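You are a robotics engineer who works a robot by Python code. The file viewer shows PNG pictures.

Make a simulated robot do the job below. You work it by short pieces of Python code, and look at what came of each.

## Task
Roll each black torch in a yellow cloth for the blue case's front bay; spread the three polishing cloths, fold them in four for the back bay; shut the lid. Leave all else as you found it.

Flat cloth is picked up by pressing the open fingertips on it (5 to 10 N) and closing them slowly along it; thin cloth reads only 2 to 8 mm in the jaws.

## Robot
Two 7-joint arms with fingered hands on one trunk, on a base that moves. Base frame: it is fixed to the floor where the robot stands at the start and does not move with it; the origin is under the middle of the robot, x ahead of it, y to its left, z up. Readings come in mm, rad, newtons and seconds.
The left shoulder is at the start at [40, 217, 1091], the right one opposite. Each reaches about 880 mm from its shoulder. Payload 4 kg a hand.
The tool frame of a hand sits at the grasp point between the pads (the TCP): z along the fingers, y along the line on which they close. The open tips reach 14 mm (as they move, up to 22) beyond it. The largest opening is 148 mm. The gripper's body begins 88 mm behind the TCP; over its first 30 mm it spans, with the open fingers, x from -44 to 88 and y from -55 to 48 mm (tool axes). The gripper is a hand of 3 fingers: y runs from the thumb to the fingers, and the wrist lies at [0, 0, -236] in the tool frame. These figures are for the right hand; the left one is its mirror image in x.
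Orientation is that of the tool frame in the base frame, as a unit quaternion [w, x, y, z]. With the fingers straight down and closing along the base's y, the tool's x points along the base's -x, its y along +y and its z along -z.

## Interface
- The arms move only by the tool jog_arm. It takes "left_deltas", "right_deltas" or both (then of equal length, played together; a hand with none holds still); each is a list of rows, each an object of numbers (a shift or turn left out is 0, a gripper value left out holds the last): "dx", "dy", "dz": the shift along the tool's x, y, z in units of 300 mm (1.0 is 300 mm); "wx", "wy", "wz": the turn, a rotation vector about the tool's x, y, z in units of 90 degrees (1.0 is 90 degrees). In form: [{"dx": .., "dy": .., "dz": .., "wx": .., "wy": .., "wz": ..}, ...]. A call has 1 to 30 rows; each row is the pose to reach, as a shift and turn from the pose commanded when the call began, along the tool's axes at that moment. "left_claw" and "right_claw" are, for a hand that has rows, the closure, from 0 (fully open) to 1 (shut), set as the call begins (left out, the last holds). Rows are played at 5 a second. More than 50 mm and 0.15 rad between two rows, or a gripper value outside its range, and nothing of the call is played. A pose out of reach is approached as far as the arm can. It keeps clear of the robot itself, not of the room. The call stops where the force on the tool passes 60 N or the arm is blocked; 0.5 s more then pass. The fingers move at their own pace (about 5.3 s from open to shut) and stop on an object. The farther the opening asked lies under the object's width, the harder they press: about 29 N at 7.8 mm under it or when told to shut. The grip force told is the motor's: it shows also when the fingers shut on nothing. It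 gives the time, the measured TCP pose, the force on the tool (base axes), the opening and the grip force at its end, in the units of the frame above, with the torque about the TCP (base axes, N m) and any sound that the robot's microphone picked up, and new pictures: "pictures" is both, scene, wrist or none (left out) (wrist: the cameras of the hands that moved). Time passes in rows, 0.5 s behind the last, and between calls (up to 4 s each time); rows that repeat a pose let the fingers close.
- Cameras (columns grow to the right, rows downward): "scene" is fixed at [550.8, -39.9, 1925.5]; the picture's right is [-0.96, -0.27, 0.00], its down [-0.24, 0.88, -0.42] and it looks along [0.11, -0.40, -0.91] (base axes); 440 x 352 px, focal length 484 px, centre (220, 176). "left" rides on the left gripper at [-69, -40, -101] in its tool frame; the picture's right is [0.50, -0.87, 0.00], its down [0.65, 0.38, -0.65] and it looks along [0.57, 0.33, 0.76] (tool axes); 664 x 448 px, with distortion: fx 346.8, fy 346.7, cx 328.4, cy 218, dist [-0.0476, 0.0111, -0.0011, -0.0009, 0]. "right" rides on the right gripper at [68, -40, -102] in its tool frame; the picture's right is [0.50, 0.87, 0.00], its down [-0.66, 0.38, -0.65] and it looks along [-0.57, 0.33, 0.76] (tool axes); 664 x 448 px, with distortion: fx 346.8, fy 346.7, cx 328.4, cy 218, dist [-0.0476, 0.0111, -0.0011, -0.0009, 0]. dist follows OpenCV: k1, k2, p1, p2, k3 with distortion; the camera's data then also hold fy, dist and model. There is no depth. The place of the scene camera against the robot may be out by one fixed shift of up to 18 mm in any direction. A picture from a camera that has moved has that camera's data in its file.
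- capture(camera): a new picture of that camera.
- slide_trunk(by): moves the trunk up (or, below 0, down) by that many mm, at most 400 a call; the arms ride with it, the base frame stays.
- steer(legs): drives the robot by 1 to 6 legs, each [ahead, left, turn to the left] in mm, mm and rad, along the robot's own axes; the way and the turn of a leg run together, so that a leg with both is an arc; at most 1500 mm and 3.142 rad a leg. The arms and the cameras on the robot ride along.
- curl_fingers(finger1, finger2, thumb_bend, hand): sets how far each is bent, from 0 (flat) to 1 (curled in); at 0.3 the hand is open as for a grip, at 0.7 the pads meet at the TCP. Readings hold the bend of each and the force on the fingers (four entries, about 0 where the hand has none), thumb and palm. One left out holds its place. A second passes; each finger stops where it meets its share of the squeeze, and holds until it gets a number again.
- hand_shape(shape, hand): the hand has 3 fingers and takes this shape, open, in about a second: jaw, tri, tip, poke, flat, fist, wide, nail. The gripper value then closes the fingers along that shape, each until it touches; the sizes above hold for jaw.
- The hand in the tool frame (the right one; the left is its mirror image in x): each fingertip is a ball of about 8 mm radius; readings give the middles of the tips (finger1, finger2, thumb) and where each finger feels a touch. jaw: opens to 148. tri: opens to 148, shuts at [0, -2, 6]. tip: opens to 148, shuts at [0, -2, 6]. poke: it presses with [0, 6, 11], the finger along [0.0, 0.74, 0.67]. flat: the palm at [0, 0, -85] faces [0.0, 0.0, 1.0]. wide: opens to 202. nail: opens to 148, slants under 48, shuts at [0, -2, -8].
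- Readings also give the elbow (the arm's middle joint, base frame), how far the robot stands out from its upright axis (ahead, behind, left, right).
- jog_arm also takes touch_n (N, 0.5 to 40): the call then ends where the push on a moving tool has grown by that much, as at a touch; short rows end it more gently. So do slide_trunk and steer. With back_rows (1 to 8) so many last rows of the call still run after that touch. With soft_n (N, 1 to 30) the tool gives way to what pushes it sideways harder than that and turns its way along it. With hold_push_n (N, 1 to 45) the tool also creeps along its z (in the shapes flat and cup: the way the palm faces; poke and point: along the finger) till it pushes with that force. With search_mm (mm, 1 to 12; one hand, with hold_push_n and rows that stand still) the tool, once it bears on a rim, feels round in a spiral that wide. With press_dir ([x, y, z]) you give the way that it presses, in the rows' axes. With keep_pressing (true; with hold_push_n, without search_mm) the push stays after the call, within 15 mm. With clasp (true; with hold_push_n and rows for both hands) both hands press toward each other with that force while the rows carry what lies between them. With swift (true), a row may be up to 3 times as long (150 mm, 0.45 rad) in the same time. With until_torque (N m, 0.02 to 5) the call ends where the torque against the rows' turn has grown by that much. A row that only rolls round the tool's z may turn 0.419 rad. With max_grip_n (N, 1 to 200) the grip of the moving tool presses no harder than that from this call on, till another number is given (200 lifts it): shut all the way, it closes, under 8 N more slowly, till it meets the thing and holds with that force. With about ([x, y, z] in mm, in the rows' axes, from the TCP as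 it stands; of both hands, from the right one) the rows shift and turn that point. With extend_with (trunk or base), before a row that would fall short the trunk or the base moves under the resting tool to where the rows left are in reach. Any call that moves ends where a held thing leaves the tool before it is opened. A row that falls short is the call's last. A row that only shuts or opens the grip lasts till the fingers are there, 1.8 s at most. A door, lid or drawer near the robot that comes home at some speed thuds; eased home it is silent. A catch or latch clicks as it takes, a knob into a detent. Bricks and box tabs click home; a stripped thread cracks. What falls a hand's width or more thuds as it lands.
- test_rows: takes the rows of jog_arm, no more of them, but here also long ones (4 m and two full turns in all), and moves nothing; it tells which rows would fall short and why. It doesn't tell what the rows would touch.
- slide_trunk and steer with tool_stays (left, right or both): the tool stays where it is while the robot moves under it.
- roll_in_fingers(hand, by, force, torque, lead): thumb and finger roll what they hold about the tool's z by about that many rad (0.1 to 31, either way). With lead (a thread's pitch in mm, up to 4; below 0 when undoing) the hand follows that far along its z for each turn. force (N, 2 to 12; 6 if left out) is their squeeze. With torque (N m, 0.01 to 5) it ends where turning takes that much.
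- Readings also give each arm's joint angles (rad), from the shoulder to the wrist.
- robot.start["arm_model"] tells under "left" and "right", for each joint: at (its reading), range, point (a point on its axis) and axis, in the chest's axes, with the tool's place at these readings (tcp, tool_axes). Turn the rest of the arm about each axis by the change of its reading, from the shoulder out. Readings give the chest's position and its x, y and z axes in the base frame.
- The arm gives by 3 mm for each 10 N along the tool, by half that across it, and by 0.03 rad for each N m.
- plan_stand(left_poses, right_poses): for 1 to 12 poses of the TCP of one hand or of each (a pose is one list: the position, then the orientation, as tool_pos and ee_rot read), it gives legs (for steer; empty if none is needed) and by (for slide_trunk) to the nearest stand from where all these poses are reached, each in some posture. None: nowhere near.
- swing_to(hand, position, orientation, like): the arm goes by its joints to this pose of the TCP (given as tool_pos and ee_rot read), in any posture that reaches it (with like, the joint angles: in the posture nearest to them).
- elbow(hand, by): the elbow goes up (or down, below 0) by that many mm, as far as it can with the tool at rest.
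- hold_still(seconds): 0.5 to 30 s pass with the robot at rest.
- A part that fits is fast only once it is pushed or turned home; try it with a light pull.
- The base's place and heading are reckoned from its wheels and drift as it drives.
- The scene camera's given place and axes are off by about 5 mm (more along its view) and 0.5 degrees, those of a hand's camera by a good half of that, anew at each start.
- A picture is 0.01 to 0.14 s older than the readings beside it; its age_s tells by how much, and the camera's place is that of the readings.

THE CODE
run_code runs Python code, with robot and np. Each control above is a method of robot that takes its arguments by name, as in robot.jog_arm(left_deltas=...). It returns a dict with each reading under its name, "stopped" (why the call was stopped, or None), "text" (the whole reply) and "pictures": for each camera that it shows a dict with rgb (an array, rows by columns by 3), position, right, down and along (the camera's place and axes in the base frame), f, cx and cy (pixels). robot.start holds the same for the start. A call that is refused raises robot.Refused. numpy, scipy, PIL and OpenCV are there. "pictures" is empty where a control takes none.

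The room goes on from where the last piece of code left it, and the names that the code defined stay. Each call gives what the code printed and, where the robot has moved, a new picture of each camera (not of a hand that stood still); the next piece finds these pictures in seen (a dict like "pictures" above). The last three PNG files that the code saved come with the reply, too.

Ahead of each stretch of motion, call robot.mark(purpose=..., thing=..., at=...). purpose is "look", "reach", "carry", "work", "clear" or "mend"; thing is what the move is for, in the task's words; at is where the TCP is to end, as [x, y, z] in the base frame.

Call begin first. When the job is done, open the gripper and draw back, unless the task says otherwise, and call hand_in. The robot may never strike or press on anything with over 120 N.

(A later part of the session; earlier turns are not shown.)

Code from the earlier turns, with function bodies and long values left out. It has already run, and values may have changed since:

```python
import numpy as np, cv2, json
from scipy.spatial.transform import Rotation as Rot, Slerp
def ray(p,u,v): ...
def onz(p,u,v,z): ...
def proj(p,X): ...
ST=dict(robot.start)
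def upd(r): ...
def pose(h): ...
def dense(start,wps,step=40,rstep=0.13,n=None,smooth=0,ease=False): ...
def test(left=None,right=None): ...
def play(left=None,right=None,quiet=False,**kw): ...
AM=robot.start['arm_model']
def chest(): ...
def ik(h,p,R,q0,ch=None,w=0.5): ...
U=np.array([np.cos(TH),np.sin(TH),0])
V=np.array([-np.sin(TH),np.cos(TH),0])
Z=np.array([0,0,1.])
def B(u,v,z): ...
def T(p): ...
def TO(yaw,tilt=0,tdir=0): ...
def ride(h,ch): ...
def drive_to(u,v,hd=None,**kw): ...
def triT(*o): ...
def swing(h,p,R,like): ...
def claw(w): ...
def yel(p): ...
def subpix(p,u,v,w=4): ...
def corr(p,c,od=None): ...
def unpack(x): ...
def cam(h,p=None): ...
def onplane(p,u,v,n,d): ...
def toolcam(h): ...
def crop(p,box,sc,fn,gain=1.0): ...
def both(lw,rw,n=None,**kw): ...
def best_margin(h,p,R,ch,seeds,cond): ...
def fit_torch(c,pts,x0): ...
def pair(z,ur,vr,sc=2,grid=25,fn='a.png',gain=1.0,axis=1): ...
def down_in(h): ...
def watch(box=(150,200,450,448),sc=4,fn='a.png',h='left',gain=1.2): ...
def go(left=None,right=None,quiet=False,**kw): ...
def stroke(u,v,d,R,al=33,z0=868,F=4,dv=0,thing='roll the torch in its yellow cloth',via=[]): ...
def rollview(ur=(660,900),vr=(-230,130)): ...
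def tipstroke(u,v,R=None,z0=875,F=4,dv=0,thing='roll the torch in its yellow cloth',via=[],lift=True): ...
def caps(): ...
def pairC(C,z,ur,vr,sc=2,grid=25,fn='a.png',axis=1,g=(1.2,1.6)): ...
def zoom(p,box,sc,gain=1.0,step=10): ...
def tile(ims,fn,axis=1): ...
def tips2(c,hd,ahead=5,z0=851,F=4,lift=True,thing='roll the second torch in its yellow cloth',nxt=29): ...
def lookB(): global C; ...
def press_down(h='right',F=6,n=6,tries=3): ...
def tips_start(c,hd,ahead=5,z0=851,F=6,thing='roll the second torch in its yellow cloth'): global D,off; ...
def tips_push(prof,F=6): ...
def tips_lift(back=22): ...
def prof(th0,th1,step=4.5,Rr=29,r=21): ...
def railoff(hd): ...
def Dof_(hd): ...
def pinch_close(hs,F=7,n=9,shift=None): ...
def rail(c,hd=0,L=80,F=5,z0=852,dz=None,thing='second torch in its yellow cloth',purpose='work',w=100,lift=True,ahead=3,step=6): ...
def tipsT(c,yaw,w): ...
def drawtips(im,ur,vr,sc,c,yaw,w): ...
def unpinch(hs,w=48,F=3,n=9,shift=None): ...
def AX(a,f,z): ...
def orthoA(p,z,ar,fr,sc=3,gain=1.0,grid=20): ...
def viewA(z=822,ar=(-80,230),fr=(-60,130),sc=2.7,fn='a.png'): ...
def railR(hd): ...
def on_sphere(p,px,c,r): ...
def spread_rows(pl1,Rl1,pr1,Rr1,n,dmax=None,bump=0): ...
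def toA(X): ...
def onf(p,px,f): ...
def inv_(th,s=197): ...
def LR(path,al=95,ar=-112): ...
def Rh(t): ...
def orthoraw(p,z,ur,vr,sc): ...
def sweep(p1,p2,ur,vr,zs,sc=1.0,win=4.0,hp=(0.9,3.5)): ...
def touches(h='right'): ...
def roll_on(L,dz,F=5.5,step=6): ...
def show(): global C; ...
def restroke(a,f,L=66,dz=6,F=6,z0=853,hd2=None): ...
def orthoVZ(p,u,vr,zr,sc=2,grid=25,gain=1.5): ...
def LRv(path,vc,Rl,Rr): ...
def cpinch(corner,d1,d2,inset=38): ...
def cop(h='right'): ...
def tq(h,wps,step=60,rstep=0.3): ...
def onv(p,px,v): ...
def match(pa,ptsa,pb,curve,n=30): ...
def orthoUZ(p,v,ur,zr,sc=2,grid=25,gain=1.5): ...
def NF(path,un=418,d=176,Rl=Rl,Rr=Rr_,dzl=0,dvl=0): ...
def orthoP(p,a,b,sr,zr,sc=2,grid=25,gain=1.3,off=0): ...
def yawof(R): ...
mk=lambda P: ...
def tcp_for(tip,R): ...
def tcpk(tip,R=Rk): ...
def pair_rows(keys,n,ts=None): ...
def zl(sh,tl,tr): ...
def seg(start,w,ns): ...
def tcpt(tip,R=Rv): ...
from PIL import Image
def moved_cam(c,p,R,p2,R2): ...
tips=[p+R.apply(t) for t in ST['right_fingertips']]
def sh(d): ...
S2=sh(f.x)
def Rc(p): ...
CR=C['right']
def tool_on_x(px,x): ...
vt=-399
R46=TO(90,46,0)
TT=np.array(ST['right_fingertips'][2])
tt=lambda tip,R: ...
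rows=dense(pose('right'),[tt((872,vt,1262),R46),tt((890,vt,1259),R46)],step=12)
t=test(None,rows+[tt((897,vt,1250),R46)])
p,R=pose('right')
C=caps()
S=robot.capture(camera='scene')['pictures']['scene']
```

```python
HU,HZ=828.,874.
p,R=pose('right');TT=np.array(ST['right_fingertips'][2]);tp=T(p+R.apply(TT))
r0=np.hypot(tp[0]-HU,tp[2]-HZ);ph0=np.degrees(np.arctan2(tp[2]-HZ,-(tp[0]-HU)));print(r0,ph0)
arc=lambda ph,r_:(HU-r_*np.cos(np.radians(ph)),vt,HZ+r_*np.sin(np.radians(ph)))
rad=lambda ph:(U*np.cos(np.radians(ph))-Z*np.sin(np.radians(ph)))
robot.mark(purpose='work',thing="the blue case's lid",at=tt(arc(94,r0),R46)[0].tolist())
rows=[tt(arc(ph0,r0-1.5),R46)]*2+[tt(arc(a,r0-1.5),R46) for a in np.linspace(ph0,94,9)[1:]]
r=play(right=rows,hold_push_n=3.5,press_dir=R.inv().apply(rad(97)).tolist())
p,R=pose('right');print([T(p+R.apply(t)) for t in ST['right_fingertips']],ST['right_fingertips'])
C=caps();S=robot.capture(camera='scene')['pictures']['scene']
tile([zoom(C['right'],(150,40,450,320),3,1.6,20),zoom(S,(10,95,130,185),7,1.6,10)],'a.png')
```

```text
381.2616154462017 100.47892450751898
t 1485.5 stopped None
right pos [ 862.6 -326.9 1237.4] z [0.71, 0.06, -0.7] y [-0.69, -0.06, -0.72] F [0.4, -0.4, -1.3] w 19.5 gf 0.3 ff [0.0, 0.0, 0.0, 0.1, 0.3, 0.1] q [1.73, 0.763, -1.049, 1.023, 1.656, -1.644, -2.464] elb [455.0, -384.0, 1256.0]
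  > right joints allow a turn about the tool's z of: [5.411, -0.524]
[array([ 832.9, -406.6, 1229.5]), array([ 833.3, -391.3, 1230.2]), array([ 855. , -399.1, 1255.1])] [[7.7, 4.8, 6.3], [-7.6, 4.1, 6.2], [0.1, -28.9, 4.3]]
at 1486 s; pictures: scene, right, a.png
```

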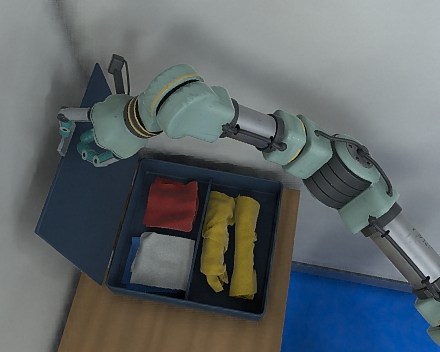

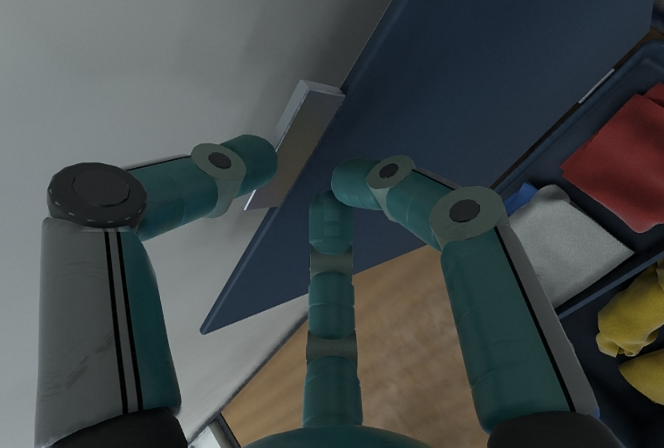

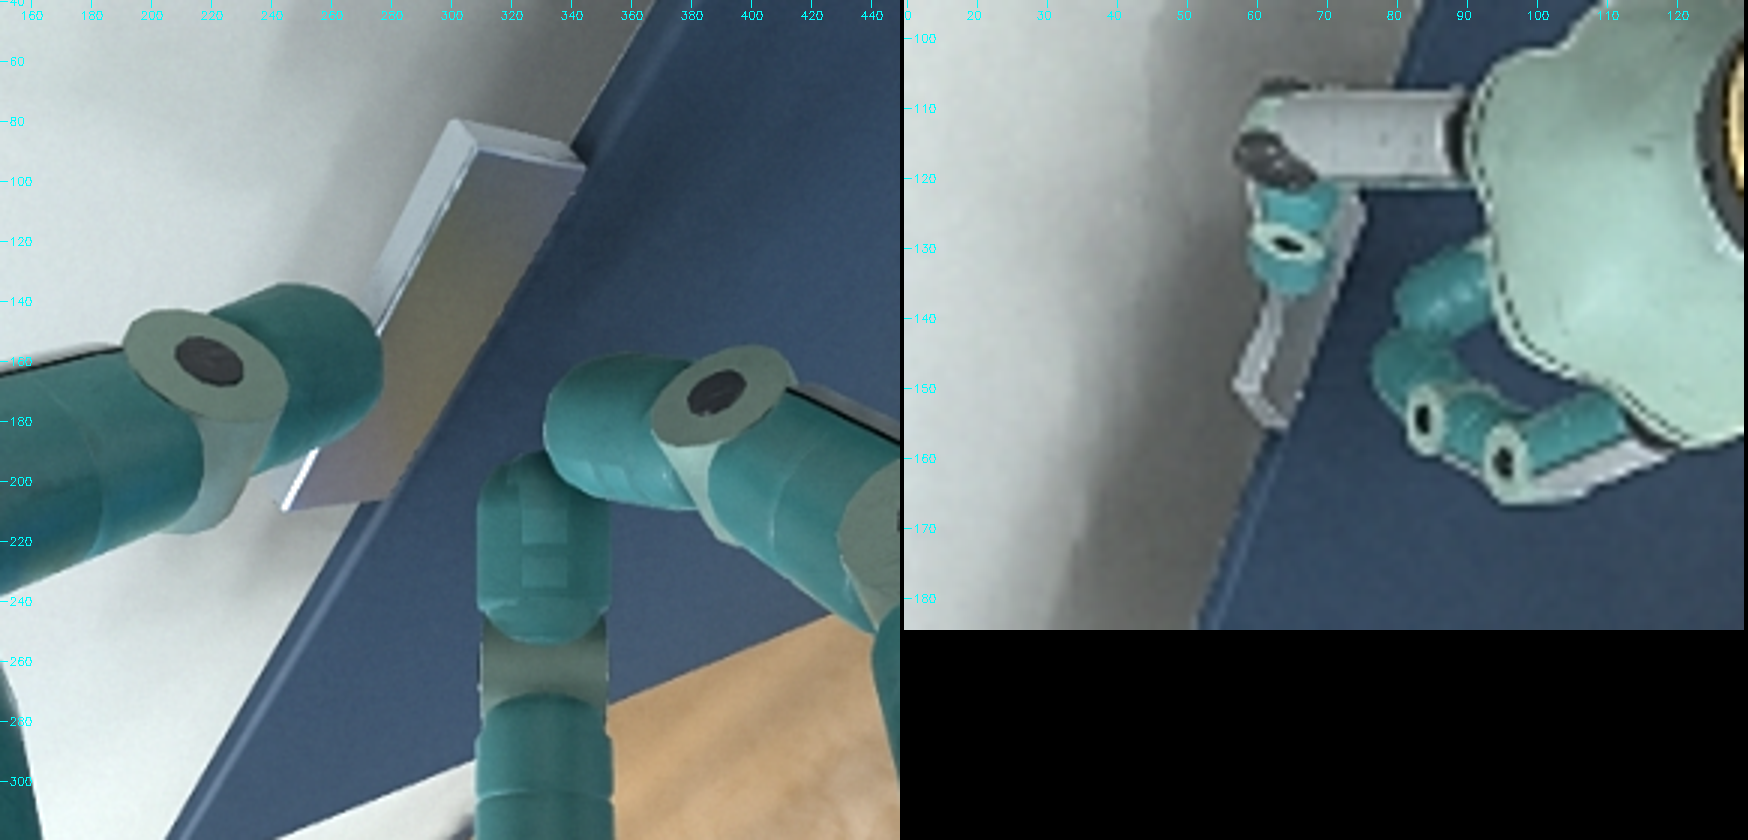

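```python
for px in [(309,90),(302,79.5),(344,95.5)]:
    X=onv(C['right'],px,-428.7);print(X,np.hypot(X[0]-HU,X[2]-HZ).round(1),np.degrees(np.arctan2(X[2]-HZ,HU-X[0])).round(2))
X=onv(C['right'],(244,210),-369);print(X)
print(ST['right_finger forces'],ST['right_bend'])
```

```text
[857.5, -428.7, 1247.4] 374.6 94.52
[863.6, -428.7, 1245.6] 373.3 95.47
[857.2, -428.7, 1227.8] 355.0 94.72
[857.4, -369.0, 1247.2]
[0.0, 0.0, 0.0, 0.1, 0.3, 0.1] [0.7, 0.7, 0.57]
at 1486 s; pictures: none, as the robot has not moved
```

```python
p,R=pose('right');TT=np.array(ST['right_fingertips'][2]);tp=T(p+R.apply(TT))
r0=np.hypot(tp[0]-HU,tp[2]-HZ);ph0=np.degrees(np.arctan2(tp[2]-HZ,-(tp[0]-HU)));print(r0,ph0)
robot.mark(purpose='work',thing="the blue case's lid",at=tt(arc(85,r0),R46)[0].tolist())
rows=[tt(arc(ph0,r0-2.5),R46)]+[tt(arc(a,r0-3),R46) for a in np.linspace(ph0,85,10)[1:]]
r=play(right=rows,hold_push_n=3.5,press_dir=R.inv().apply(rad(90)).tolist())
p,R=pose('right');print([T(p+R.apply(t)) for t in ST['right_fingertips']],ST['right_fingertips'])
C=caps();S=robot.capture(camera='scene')['pictures']['scene']
tile([zoom(C['right'],(150,40,450,320),3,1.6,20),zoom(S,(40,95,160,185),7,1.6,10)],'a.png')
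```

```text
382.0765315693033 94.0465650280478
t 1488.1 stopped None
right pos [ 799.7 -332.1 1239.9] z [0.72, 0.07, -0.69] y [-0.69, -0.06, -0.72] F [-0.8, -1.7, 7.4] w 15.1 gf 4.2 ff [0.0, 0.1, 0.0, 0.1, 8.8, 0.0] q [1.703, 0.942, -1.052, 1.372, 1.742, -1.731, -2.255] elb [415.0, -434.0, 1243.0]
  > right joints allow a turn about the tool's z of: [5.236, -0.698]
[array([ 769.9, -406.5, 1232. ]), array([ 770.3, -391.2, 1232.7]), array([ 791.3, -399.3, 1253.1])] [[7.7, 4.8, 6.3], [-7.6, 4.1, 6.2], [0.4, -25.2, 7.4]]
at 1488 s; pictures: scene, right, a.png
```

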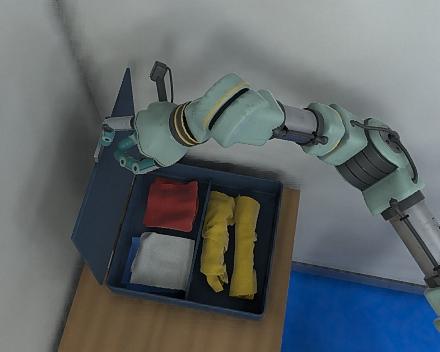

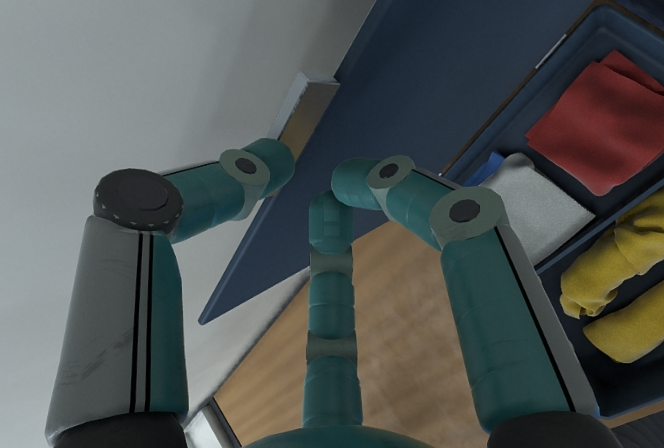

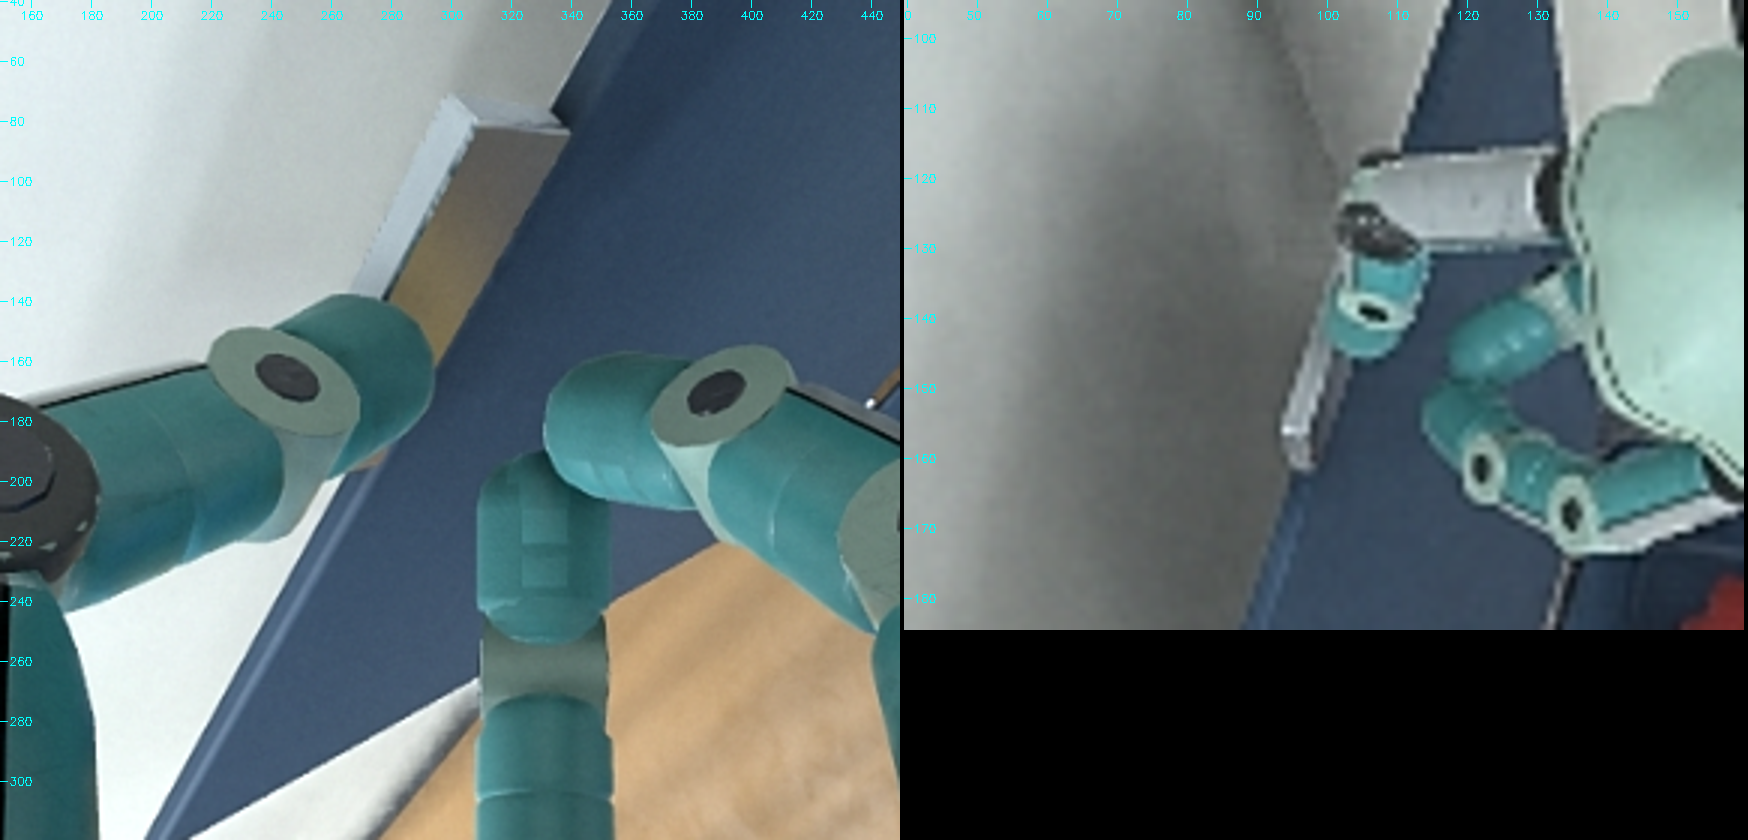

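```python
p,R=pose('right');R40=TO(90,40,0)
rows=dense((p,R),[(p+Z*7+U*1,R),(p+Z*10+U*13,TO(90,43,0))],step=4)
r=go(right=rows)
p,R=pose('right');print([T(p+R.apply(t)) for t in ST['right_fingertips']],ST['right_fingertips'])
C=caps();S=robot.capture(camera='scene')['pictures']['scene']
tile([zoom(C['right'],(150,40,450,320),3,1.6,20),zoom(S,(40,95,160,185),7,1.6,10)],'a.png')
```

```text
t 1490.3 stopped None
right pos [ 815.7 -331.1 1245.2] z [0.68, 0.06, -0.74] y [-0.73, -0.07, -0.68] F [-0.6, -0.7, -1.7] w 16.9 gf 0.0 ff [0.0, 0.1, 0.0, 0.0, 0.0, 0.0] q [1.756, 0.855, -1.07, 1.206, 1.78, -1.81, -2.304] elb [434.0, -411.0, 1259.0]
  > right joints allow a turn about the tool's z of: [5.411, -0.698]
[array([ 785.4, -406.9, 1237.3]), array([ 785.8, -391.6, 1237.8]), array([ 808.3, -399.4, 1258.6])] [[7.7, 4.8, 6.3], [-7.6, 4.1, 6.2], [0.3, -26.5, 6.2]]
at 1490 s; pictures: scene, right, a.png
```

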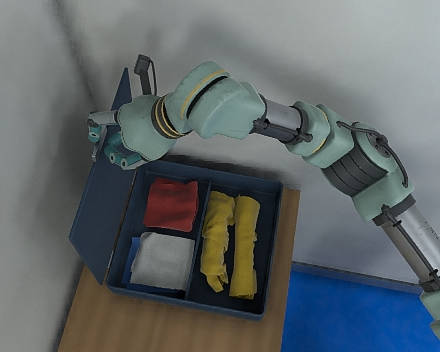

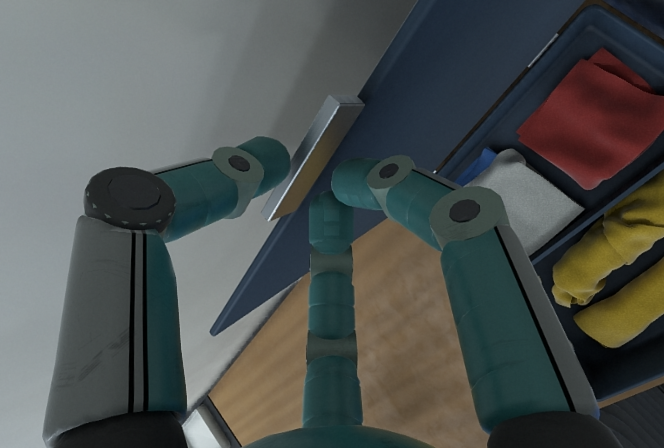

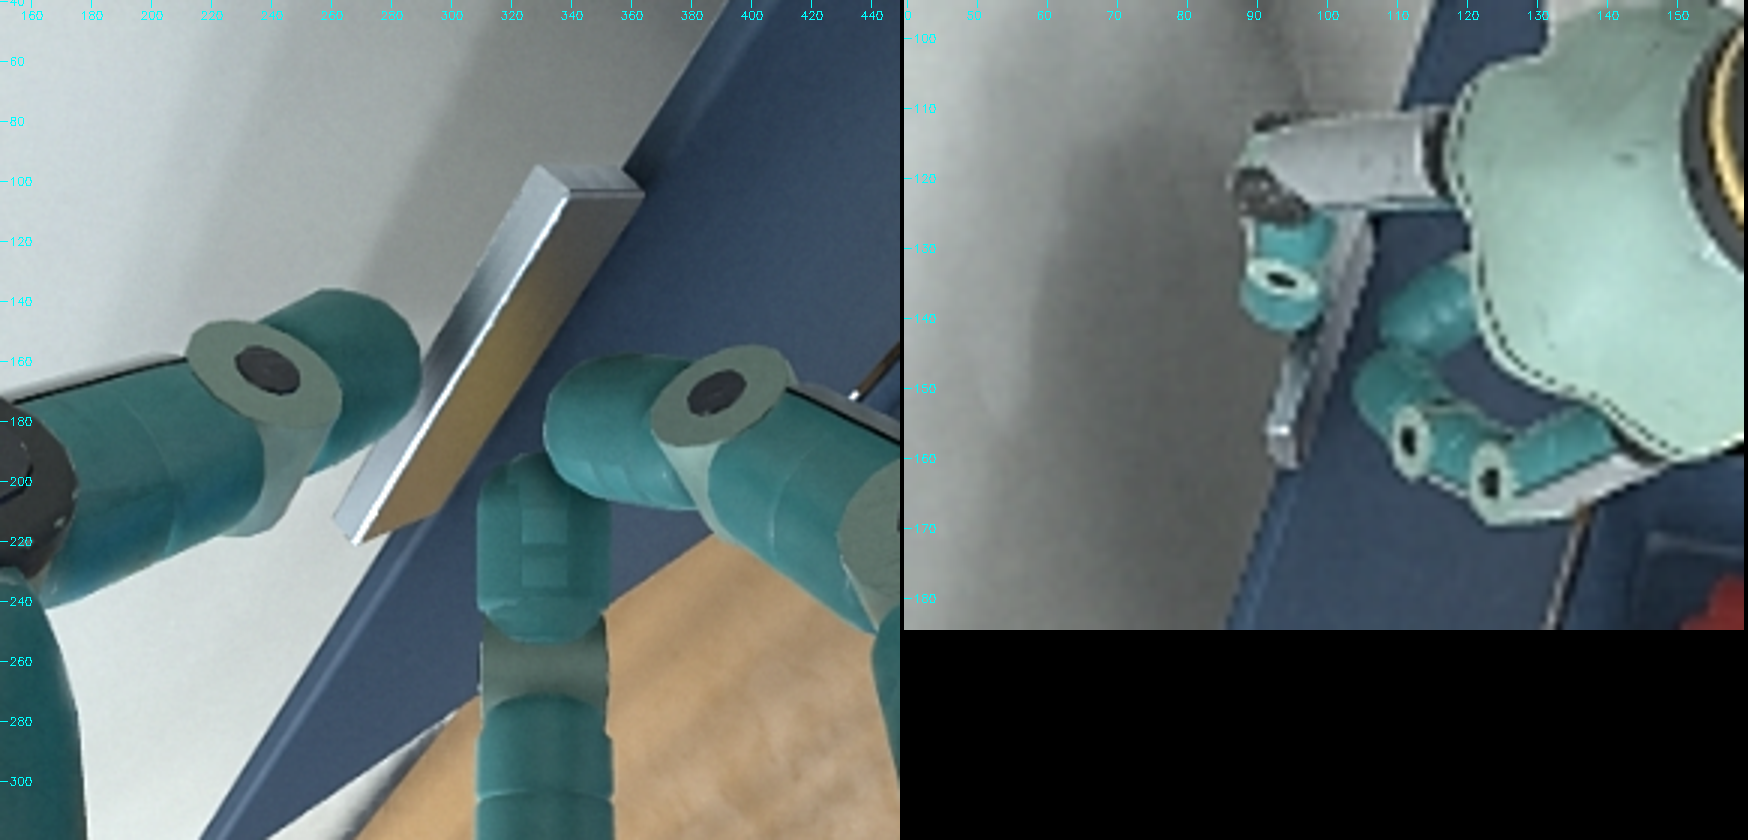

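```python
for px in [(339,104),(329,94.5),(363.5,104)]:
    X=onv(C['right'],px,-428.7);print(X,np.hypot(X[0]-HU,X[2]-HZ).round(1),np.degrees(np.arctan2(X[2]-HZ,HU-X[0])).round(2))
FC=np.array([0,4.5,6.2])
def lidpt(th,r_,n):
    a=np.radians(th);return (HU-r_*np.cos(a)+n*np.sin(a),vt,HZ+r_*np.sin(a)+n*np.cos(a))
def cage(th,yaw=0):
    t=np.interp(th,[0,15,52,86],[62,58,41,38]);rF=np.interp(th,[0,52,70,86],[366,366,360,354])
    R=Rot.from_euler('z',np.radians(yaw))*TO(90,t,0);return (B(*lidpt(th,rF,-10))-R.apply(FC),R)
ps=[cage(a) for a in (85.5,70,55,40,25,12,0)]
q=np.array(ST['right_joint angles'])
for p_,R_ in dense(pose('right'),ps,step=30):
    q,e,a,el=ik('right',p_,R_,q);print(np.round(T(p_)),np.round(q,2),round(e,1),np.round(T(el)))
print(tq('right',ps,step=45))
```

```text
[804.1, -428.7, 1244.2] 371.0 86.31
[809.4, -428.7, 1244.4] 370.9 87.13
[805.2, -428.7, 1225.7] 352.4 86.29
[ 779. -399. 1232.] [ 1.8  0.8 -1.1  1.1  1.8 -1.9 -2.3] 0.0 [ 405. -438. 1261.]
[ 750. -399. 1227.] [ 1.7  0.9 -1.1  1.3  1.9 -1.9 -2.2] 0.0 [ 382. -462. 1252.]
[ 721. -399. 1221.] [ 1.7  1.  -1.1  1.5  1.9 -1.9 -2.1] 0.0 [ 359. -482. 1245.]
[ 692. -399. 1215.] [ 1.7  1.1 -1.1  1.6  1.9 -1.9 -2.1] 0.0 [ 335. -499. 1239.]
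[ 666. -399. 1202.] [ 1.7  1.2 -1.1  1.8  1.9 -1.9 -2. ] 0.0 [ 310. -513. 1231.]
[ 639. -399. 1189.] [ 1.7  1.2 -1.1  1.9  1.9 -1.8 -2. ] 0.0 [ 284. -526. 1224.]
[ 612. -399. 1176.] [ 1.6  1.3 -1.1  2.   1.9 -1.8 -2. ] 0.0 [ 257. -536. 1219.]
[ 590. -399. 1157.] [ 1.6  1.4 -1.1  2.1  1.9 -1.7 -2. ] 0.0 [ 225. -545. 1212.]
[ 569. -399. 1136.] [ 1.5  1.5 -1.1  2.2  1.8 -1.6 -2. ] 0.0 [ 191. -551. 1208.]
[ 547. -399. 1116.] [ 1.5  1.6 -1.1  2.3  1.7 -1.4 -2. ] 0.0 [ 157. -554. 1209.]
[ 530. -399. 1092.] [ 1.4  1.7 -1.2  2.4  1.5 -1.3 -2. ] 0.0 [ 125. -553. 1211.]
[ 514. -399. 1067.] [ 1.4  1.8 -1.3  2.5  1.3 -1.1 -1.9] 0.0 [  99. -551. 1214.]
[ 499. -399. 1042.] [ 1.4  1.9 -1.5  2.5  1.1 -1.  -1.9] 0.0 [  78. -547. 1215.]
[ 486. -399. 1015.] [ 1.3  1.9 -1.6  2.5  0.8 -0.8 -1.8] 4.5 [  66. -545. 1221.]
[ 477. -399.  987.] [ 1.3  1.9 -1.7  2.5  0.4 -0.8 -1.6] 4.1 [  63. -544. 1217.]
[ 469. -399.  959.] [ 1.4  1.9 -2.   2.5  0.1 -0.8 -1.4] 0.0 [  62. -544. 1202.]
[ 464. -399.  930.] [ 1.5  1.9 -2.2  2.5 -0.1 -0.8 -1.3] 0.0 [  67. -546. 1188.]
[ 461. -399.  900.] [ 1.6  1.8 -2.4  2.4 -0.3 -0.8 -1.1] 0.0 [  82. -548. 1176.]
[ 459. -399.  871.] [ 1.5  1.7 -2.6  2.3 -0.5 -0.9 -0.8] 0.0 [ 117. -552. 1173.]
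right hand would fall short: row 9, 10, 11 (row 9: joint 4 at its end (1 is at the shoulder); short by 7.0 mm and 0.017 rad; another posture of the arm reaches the last pose; with extend_with the robot looks for a place from which the rows are in reach)
at 1490 s; pictures: scene
```

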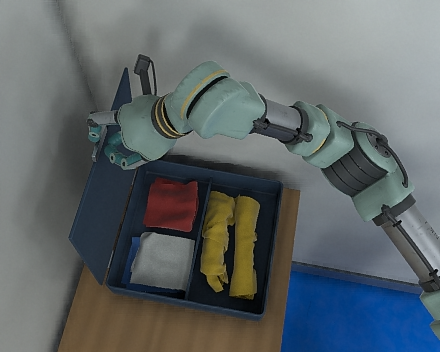

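```python
def cage(th,yaw=0):
    t=np.interp(th,[0,15,52,86.5],[62,58,41,37]);rF=np.interp(th,[0,52,70,86.5],[365,364,358,351])
    R=Rot.from_euler('z',np.radians(yaw))*TO(90,t,0);return (B(*lidpt(th,rF,-10))-R.apply(FC),R)
p,R=pose('right');c0=cage(86.5)
print(T(p),T(c0[0]),T(c0[0]+c0[1].apply([0.3,-26.5,6.2])))
rows=dense((p,R),[(p+U*8+Z*-1,TO(90,40,0)),c0],step=5,rstep=.04)
rows+=dense(c0,[cage(a) for a in np.linspace(86.5,66,9)[1:]],step=13,ease=True)
t=test(None,rows);print(len(rows))
# the rest, from a stand further back
c,Cx=chest();ch=(c-U*110+V*45,Cx);q=np.array(ST['right_joint angles'])
for p_,R_ in rows: q=ik('right',p_,R_,q)[0]
for a in (66,55,45,35,25,15,8,0):
    q,e,_,el=ik('right',*cage(a),q,ch);print(a,np.round(q,2),round(e,1),np.round(T(el)))
if 'every row' in t['text']:
    robot.mark(purpose='work',thing="the blue case's lid",at=cage(66)[0].tolist())
    r=go(right=rows)
p,R=pose('right');print([T(p+R.apply(t)) for t in ST['right_fingertips']],ST['right_fingertips'])
C=caps();S=robot.capture(camera='scene')['pictures']['scene']
tile([zoom(C['right'],(150,40,450,320),3,1.6,20)],'a.png')
```

```text
[ 784.6 -399.2 1245.2] [ 796.5 -399.  1231.4] [ 821.3 -399.3 1242.4]
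every row is in reach
right fingertips at the last pose, as now bent (base frame): [[705.0, -348.0, 1198.0], [704.0, -333.0, 1199.0], [728.0, -338.0, 1218.0]]
17
66 [ 1.7  0.9 -1.   1.1  1.8 -1.8 -2.5] 0.0 [ 285. -407. 1242.]
55 [ 1.6  1.1 -1.   1.5  1.8 -1.7 -2.3] 0.0 [ 223. -457. 1212.]
45 [ 1.4  1.3 -1.   1.8  1.7 -1.5 -2.2] 0.0 [ 157. -488. 1193.]
35 [ 1.2  1.5 -1.   2.   1.5 -1.2 -2.2] 0.0 [  90. -505. 1192.]
25 [ 1.   1.6 -1.1  2.1  1.1 -0.8 -2.1] 0.0 [  48. -509. 1205.]
15 [ 0.9  1.6 -1.4  2.2  0.4 -0.6 -1.6] 0.0 [  39. -509. 1202.]
8 [ 0.9  1.6 -1.6  2.1 -0.  -0.6 -1.3] 0.0 [  49. -509. 1189.]
0 [ 0.9  1.5 -1.7  2.  -0.4 -0.7 -0.9] 0.0 [  71. -506. 1165.]
t 1494.2 stopped None
right pos [ 703.5 -340.8 1206.1] z [0.63, 0.05, -0.78] y [-0.77, -0.06, -0.63] F [0.0, -0.5, -1.5] w 16.9 gf 0.1 ff [0.0, 0.1, 0.1, 0.0, 0.1, 0.1] q [1.71, 1.147, -1.096, 1.716, 1.965, -1.915, -2.002] elb [358.0, -481.0, 1235.0]
  > right joints allow a turn about the tool's z of: [5.061, -1.047]
[array([ 672.3, -407. , 1198.2]), array([ 672.8, -391.7, 1198.7]), array([ 695.7, -399.7, 1218. ])] [[7.7, 4.8, 6.3], [-7.6, 4.1, 6.2], [0.4, -25.9, 5.7]]
at 1494 s; pictures: scene, right, a.png
```

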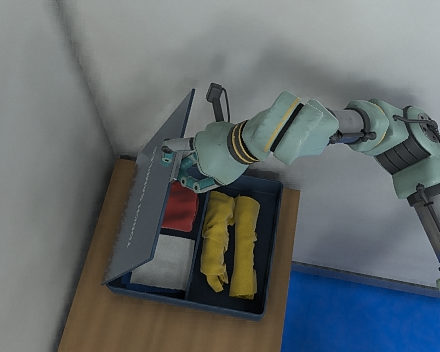

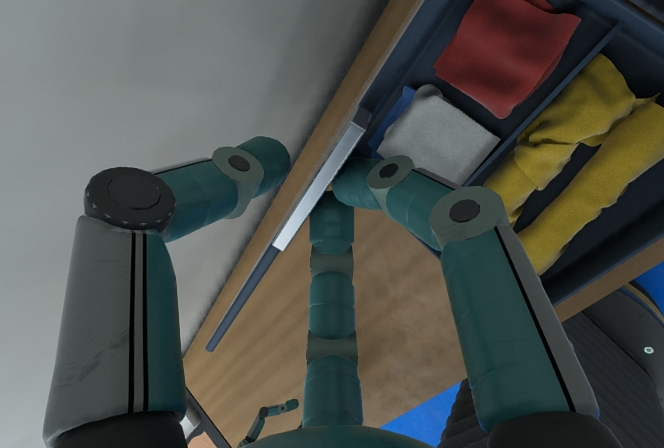

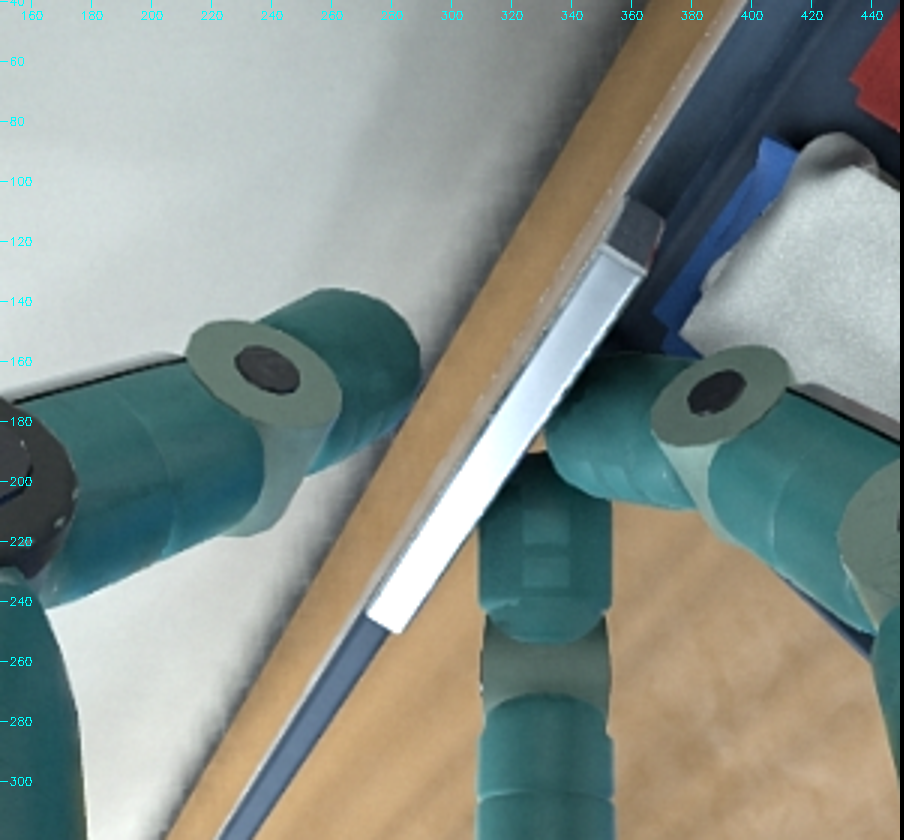

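```python
robot.mark(purpose='work',thing="the blue case's lid",at=pose('right')[0].tolist())
r=drive_to(-7,90,hd=ST['robot x, y, heading'][2],tool_stays='right')
p,R=pose('right');print([T(p+R.apply(t)) for t in ST['right_fingertips']],T(ST['right_elbow']))
C=caps()
tile([zoom(C['right'],(150,40,450,320),3,1.6,20)],'a.png')
for px in [(283,250.5),(272,244)]: print(onv(C['right'],px,-369))
```

```text
t 1497.8 stopped None
left pos [431.8 238.8 942.5] z [0.11, -0.56, -0.82] y [-0.97, -0.25, 0.05] F [-1.1, -0.8, 0.4] w 28.9 gf 0.1 ff [0.0, 0.0, 0.1, 0.0, 0.0, 0.0] q [1.23, 0.878, -1.311, 2.009, -1.887, 1.285, 0.86] elb [228.0, 590.0, 1121.0]
right pos [ 708.  -338.2 1206. ] z [0.63, 0.05, -0.78] y [-0.77, -0.07, -0.63] F [-0.4, -0.2, -1.7] w 16.9 gf 0.5 ff [0.1, 0.6, 0.0, 0.0, 0.1, 0.0] q [1.703, 0.895, -1.051, 1.066, 1.787, -1.773, -2.489] elb [317.0, -371.0, 1246.0]
robot [-7.8, 89.1, 0.089] [-0.2 89.4  0. ] [-5.5, 86.4, 1198.0]
[array([ 676.9, -404.8, 1198.1]), array([ 677.5, -389.5, 1198.6]), array([ 700.3, -396.5, 1217.4])] [ 284.4 -396.6 1246. ]
[678.2, -369.0, 1213.0]
[682.9, -369.0, 1215.3]
at 1498 s; pictures: scene, right, left, a.png
```

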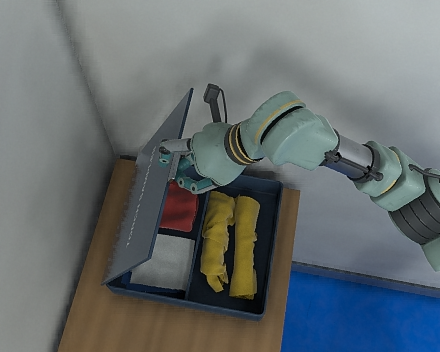

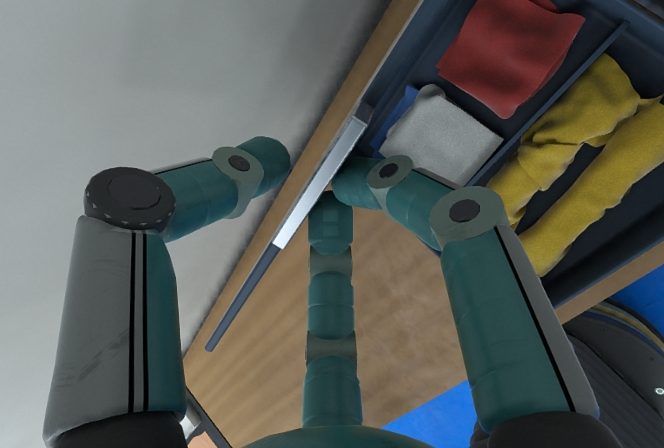

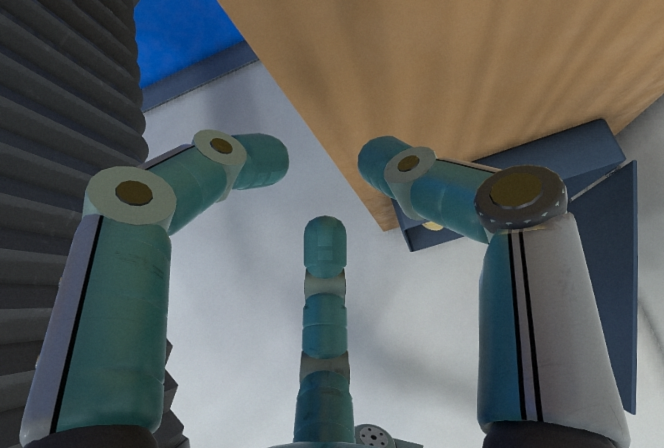

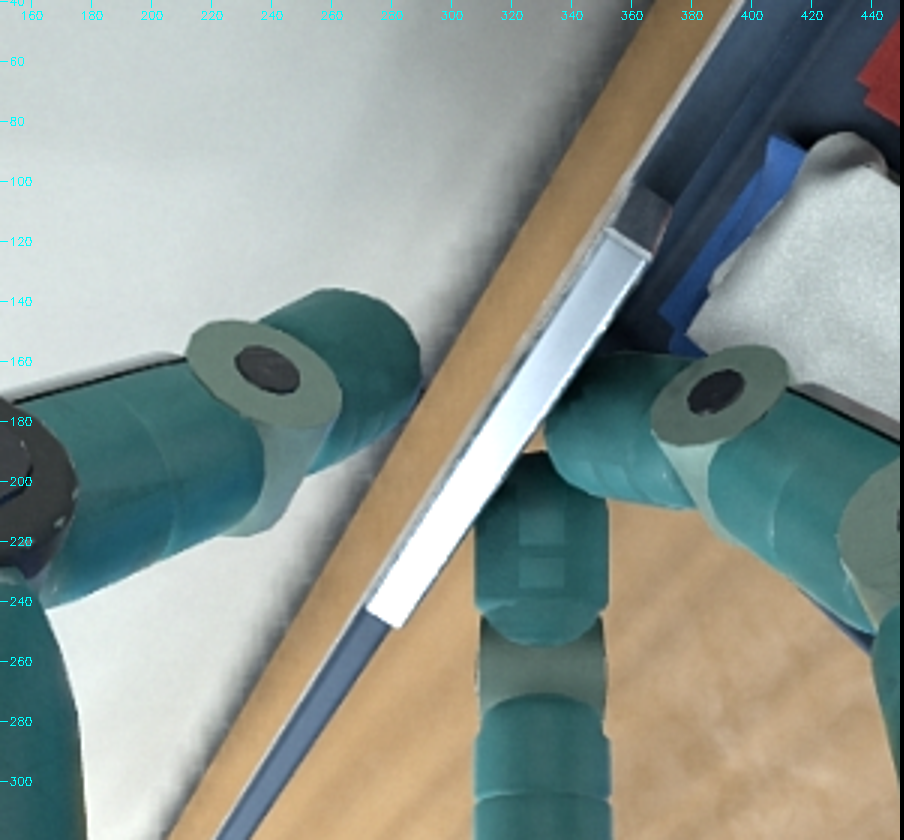

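```python
L=C['left']
print(onv(L,(625,160),-244),onv(L,(603,119),-244),onv(L,(635,414),-238))
print(triT((L,635,414),(C['right'],209,351)))
vt=-397
rows=dense(pose('right'),[cage(a) for a in np.linspace(64,15,22)],step=16,rstep=.05,ease=True)
t=test(None,rows);print(len(rows))
if 'every row' in t['text'] and len(rows)<=30:
    robot.mark(purpose='work',thing="the blue case's lid",at=cage(15)[0].tolist())
    r=go(right=rows)
p,R=pose('right');print([T(p+R.apply(t)) for t in ST['right_fingertips']],T(ST['right_elbow']))
C=caps()
tile([zoom(C['right'],(150,20,450,320),3,1.6,20),zoom(C['left'],(360,100,640,330),3,1.4,20)],'a.png')
```

```text
[821.5, -244.0, 875.9] [822.0, -244.0, 804.4] [688.0, -238.0, 1198.5]
(array([ 686.4, -235. , 1196. ]), [1.3, 1.3])
every row is in reach
right fingertips at the last pose, as now bent (base frame): [[506.0, -363.0, 958.0], [505.0, -348.0, 959.0], [521.0, -354.0, 985.0]]
24
t 1503.9 stopped None
right pos [ 502.6 -355.3  966.1] z [0.85, 0.07, -0.53] y [-0.53, -0.05, -0.85] F [-0.5, -1.0, -2.3] w 17.2 gf 0.8 ff [0.0, 1.6, 0.1, 0.0, 0.1, 0.0] q [1.037, 1.682, -1.484, 2.15, 0.37, -0.56, -1.62] elb [74.0, -491.0, 1207.0]
  > right joints allow a turn about the tool's z of: [4.887, -1.396]
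[array([ 473.4, -404.4,  958.7]), array([ 473.7, -389.1,  959.3]), array([ 489.1, -396.1,  984.7])] [  32.  -495.5 1207. ]
at 1504 s; pictures: scene, right, a.png
```

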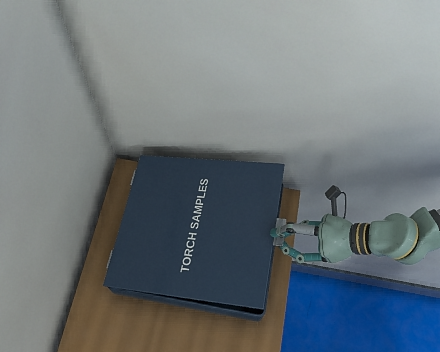

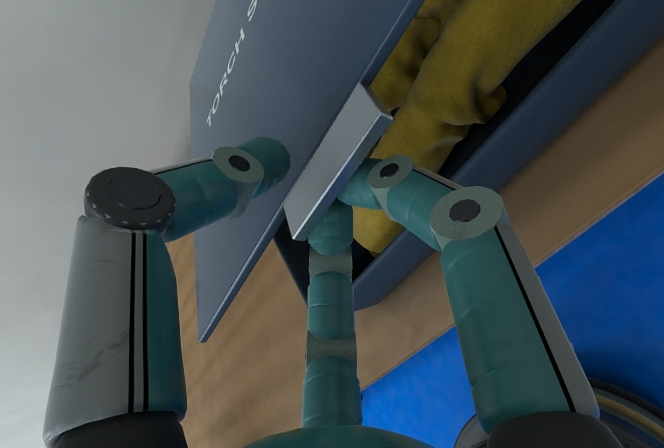

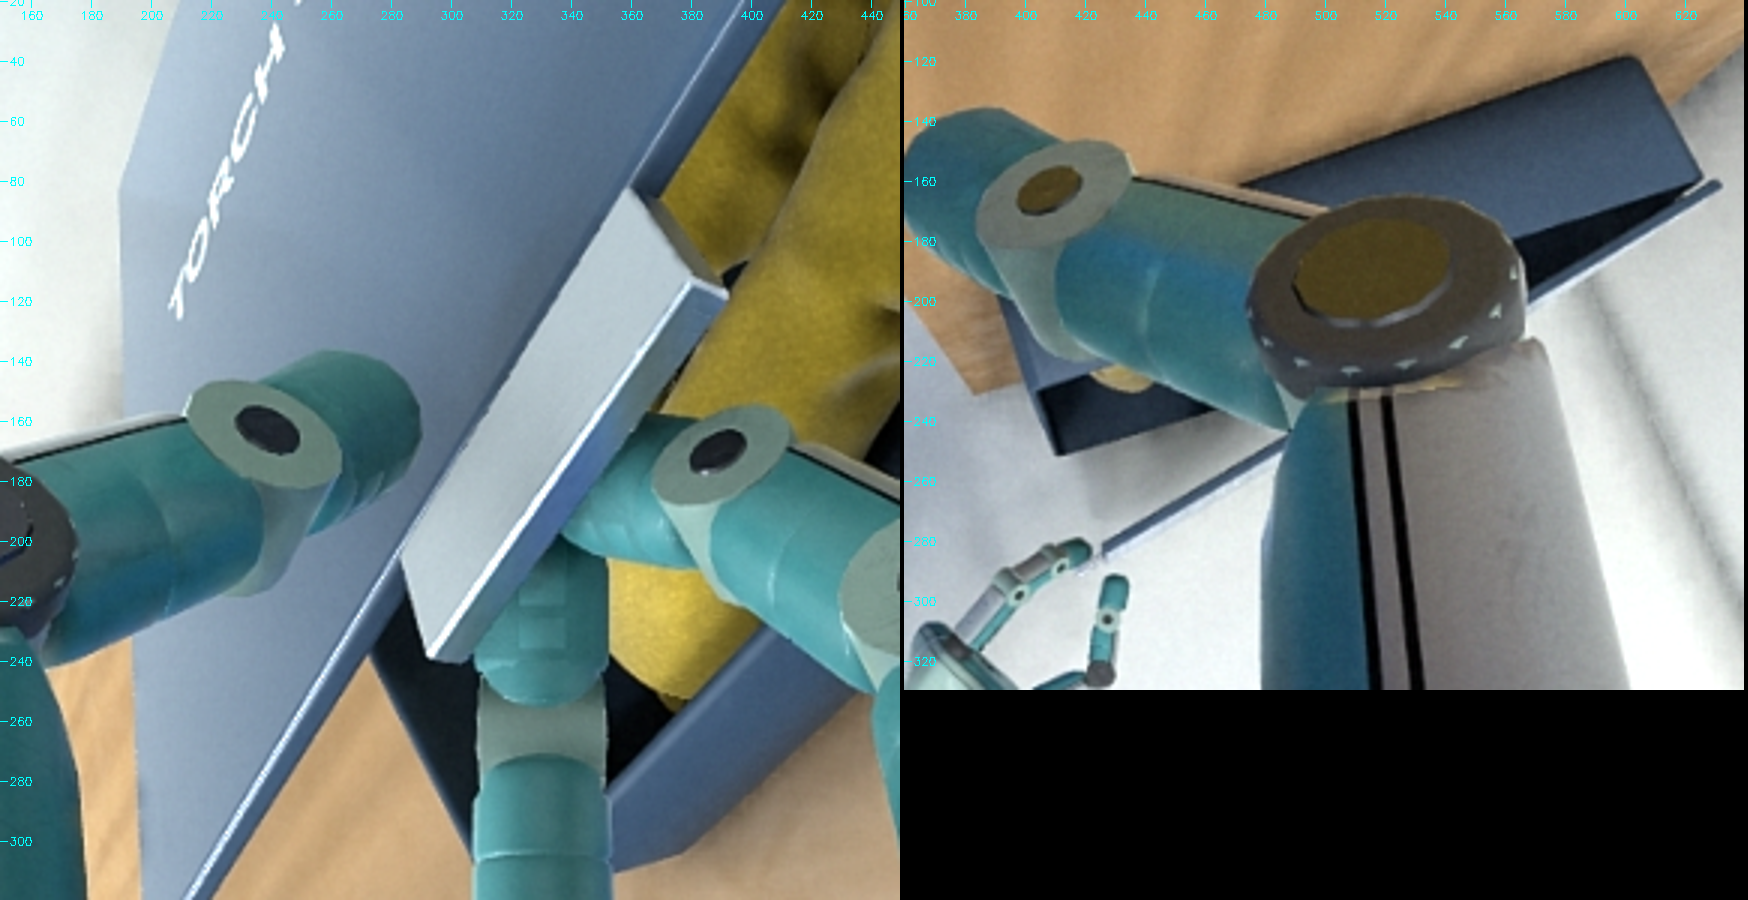

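```python
CR=C['right']
Image.fromarray(zoom(CR,(260,0,664,330),3,2.0,20)).save('a.png')
for px in [(352,288),(420,222),(520,113),(600,18)]: print('rim',np.round(T(onz(CR,*px,871)),1))
for px in [(380,302),(445,248),(560,143),(660,46)]: print('foot',np.round(T(onz(CR,*px,800)),1))
for px,v in [((291,238.5),-367),((286,204),-367),((385,114),-427),((359,83),-427)]: print(onv(CR,px,v))
print(onv(C['left'],(410.5,251),-558),onv(C['left'],(403,229.5),-240))
```

```text
rim [ 477.7 -297.7  871. ]
rim [ 476.8 -373.6  871. ]
rim [ 479.8 -452.9  871. ]
rim [ 483.6 -500.2  871. ]
foot [ 476. -255.  800.]
foot [ 473.8 -341.8  800. ]
foot [ 474.9 -450.   800. ]
foot [ 477.3 -516.2  800. ]
[476.5, -367.0, 965.2]
[497.0, -367.0, 957.9]
[490.7, -427.0, 944.6]
[513.0, -427.0, 943.5]
[483.4, -558.0, 871.6] [479.1, -240.0, 876.1]
at 1504 s; pictures: a.png
```

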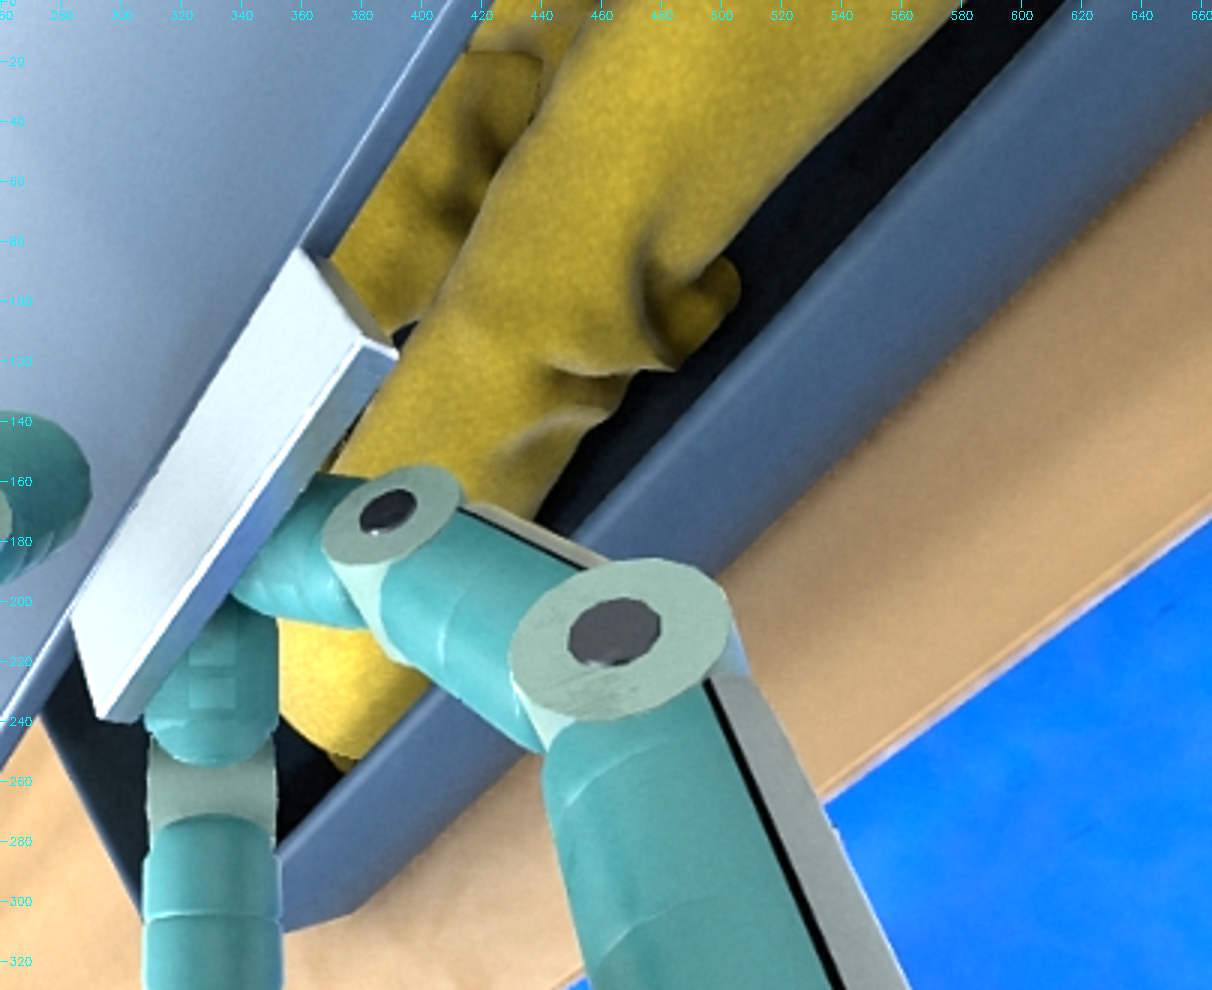

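```python
robot.mark(purpose='work',thing="the blue case's lid",at=cage(0)[0].tolist())
angs=[13.5,11.5,9.5,7.6,5.9,4.4,3.2,2.2,1.5,1.0,0.6,0.3,0.0,-0.3]
rows=[cage(a) for a in angs]
t=test(None,rows)
if 'every row' in t['text']:
    r=go(right=rows);print([l for l in r['text'].split('\n') if 'sound' in l.lower() or 'heard' in l.lower()])
p,R=pose('right');print([T(p+R.apply(t)) for t in ST['right_fingertips']],T(ST['right_elbow']))
C=caps()
tile([zoom(C['right'],(150,20,480,350),3,1.8,20),zoom(C['left'],(340,100,640,330),3,1.4,20)],'a.png')
```

```text
every row is in reach
right fingertips at the last pose, as now bent (base frame): [[495.0, -364.0, 861.0], [494.0, -349.0, 862.0], [509.0, -355.0, 889.0]]
t 1507.3 stopped None
right pos [ 493.4 -355.5  875.6] z [0.89, 0.08, -0.46] y [-0.45, -0.04, -0.89] F [1.0, -0.9, 11.4] w 15.1 gf 6.3 ff [0.1, 0.1, 0.0, 0.0, 12.0, 0.1] q [0.948, 1.552, -1.747, 2.009, -0.483, -0.649, -0.824] elb [109.0, -486.0, 1173.0]
  > right joints allow a turn about the tool's z of: [3.84, -2.094]
[]
[array([ 465.1, -403.2,  869.4]), array([ 464.3, -388.5,  868.7]), array([ 477.2, -396.1,  895.4])] [  67.3 -493.5 1173. ]
at 1507 s; pictures: scene, right, a.png
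```

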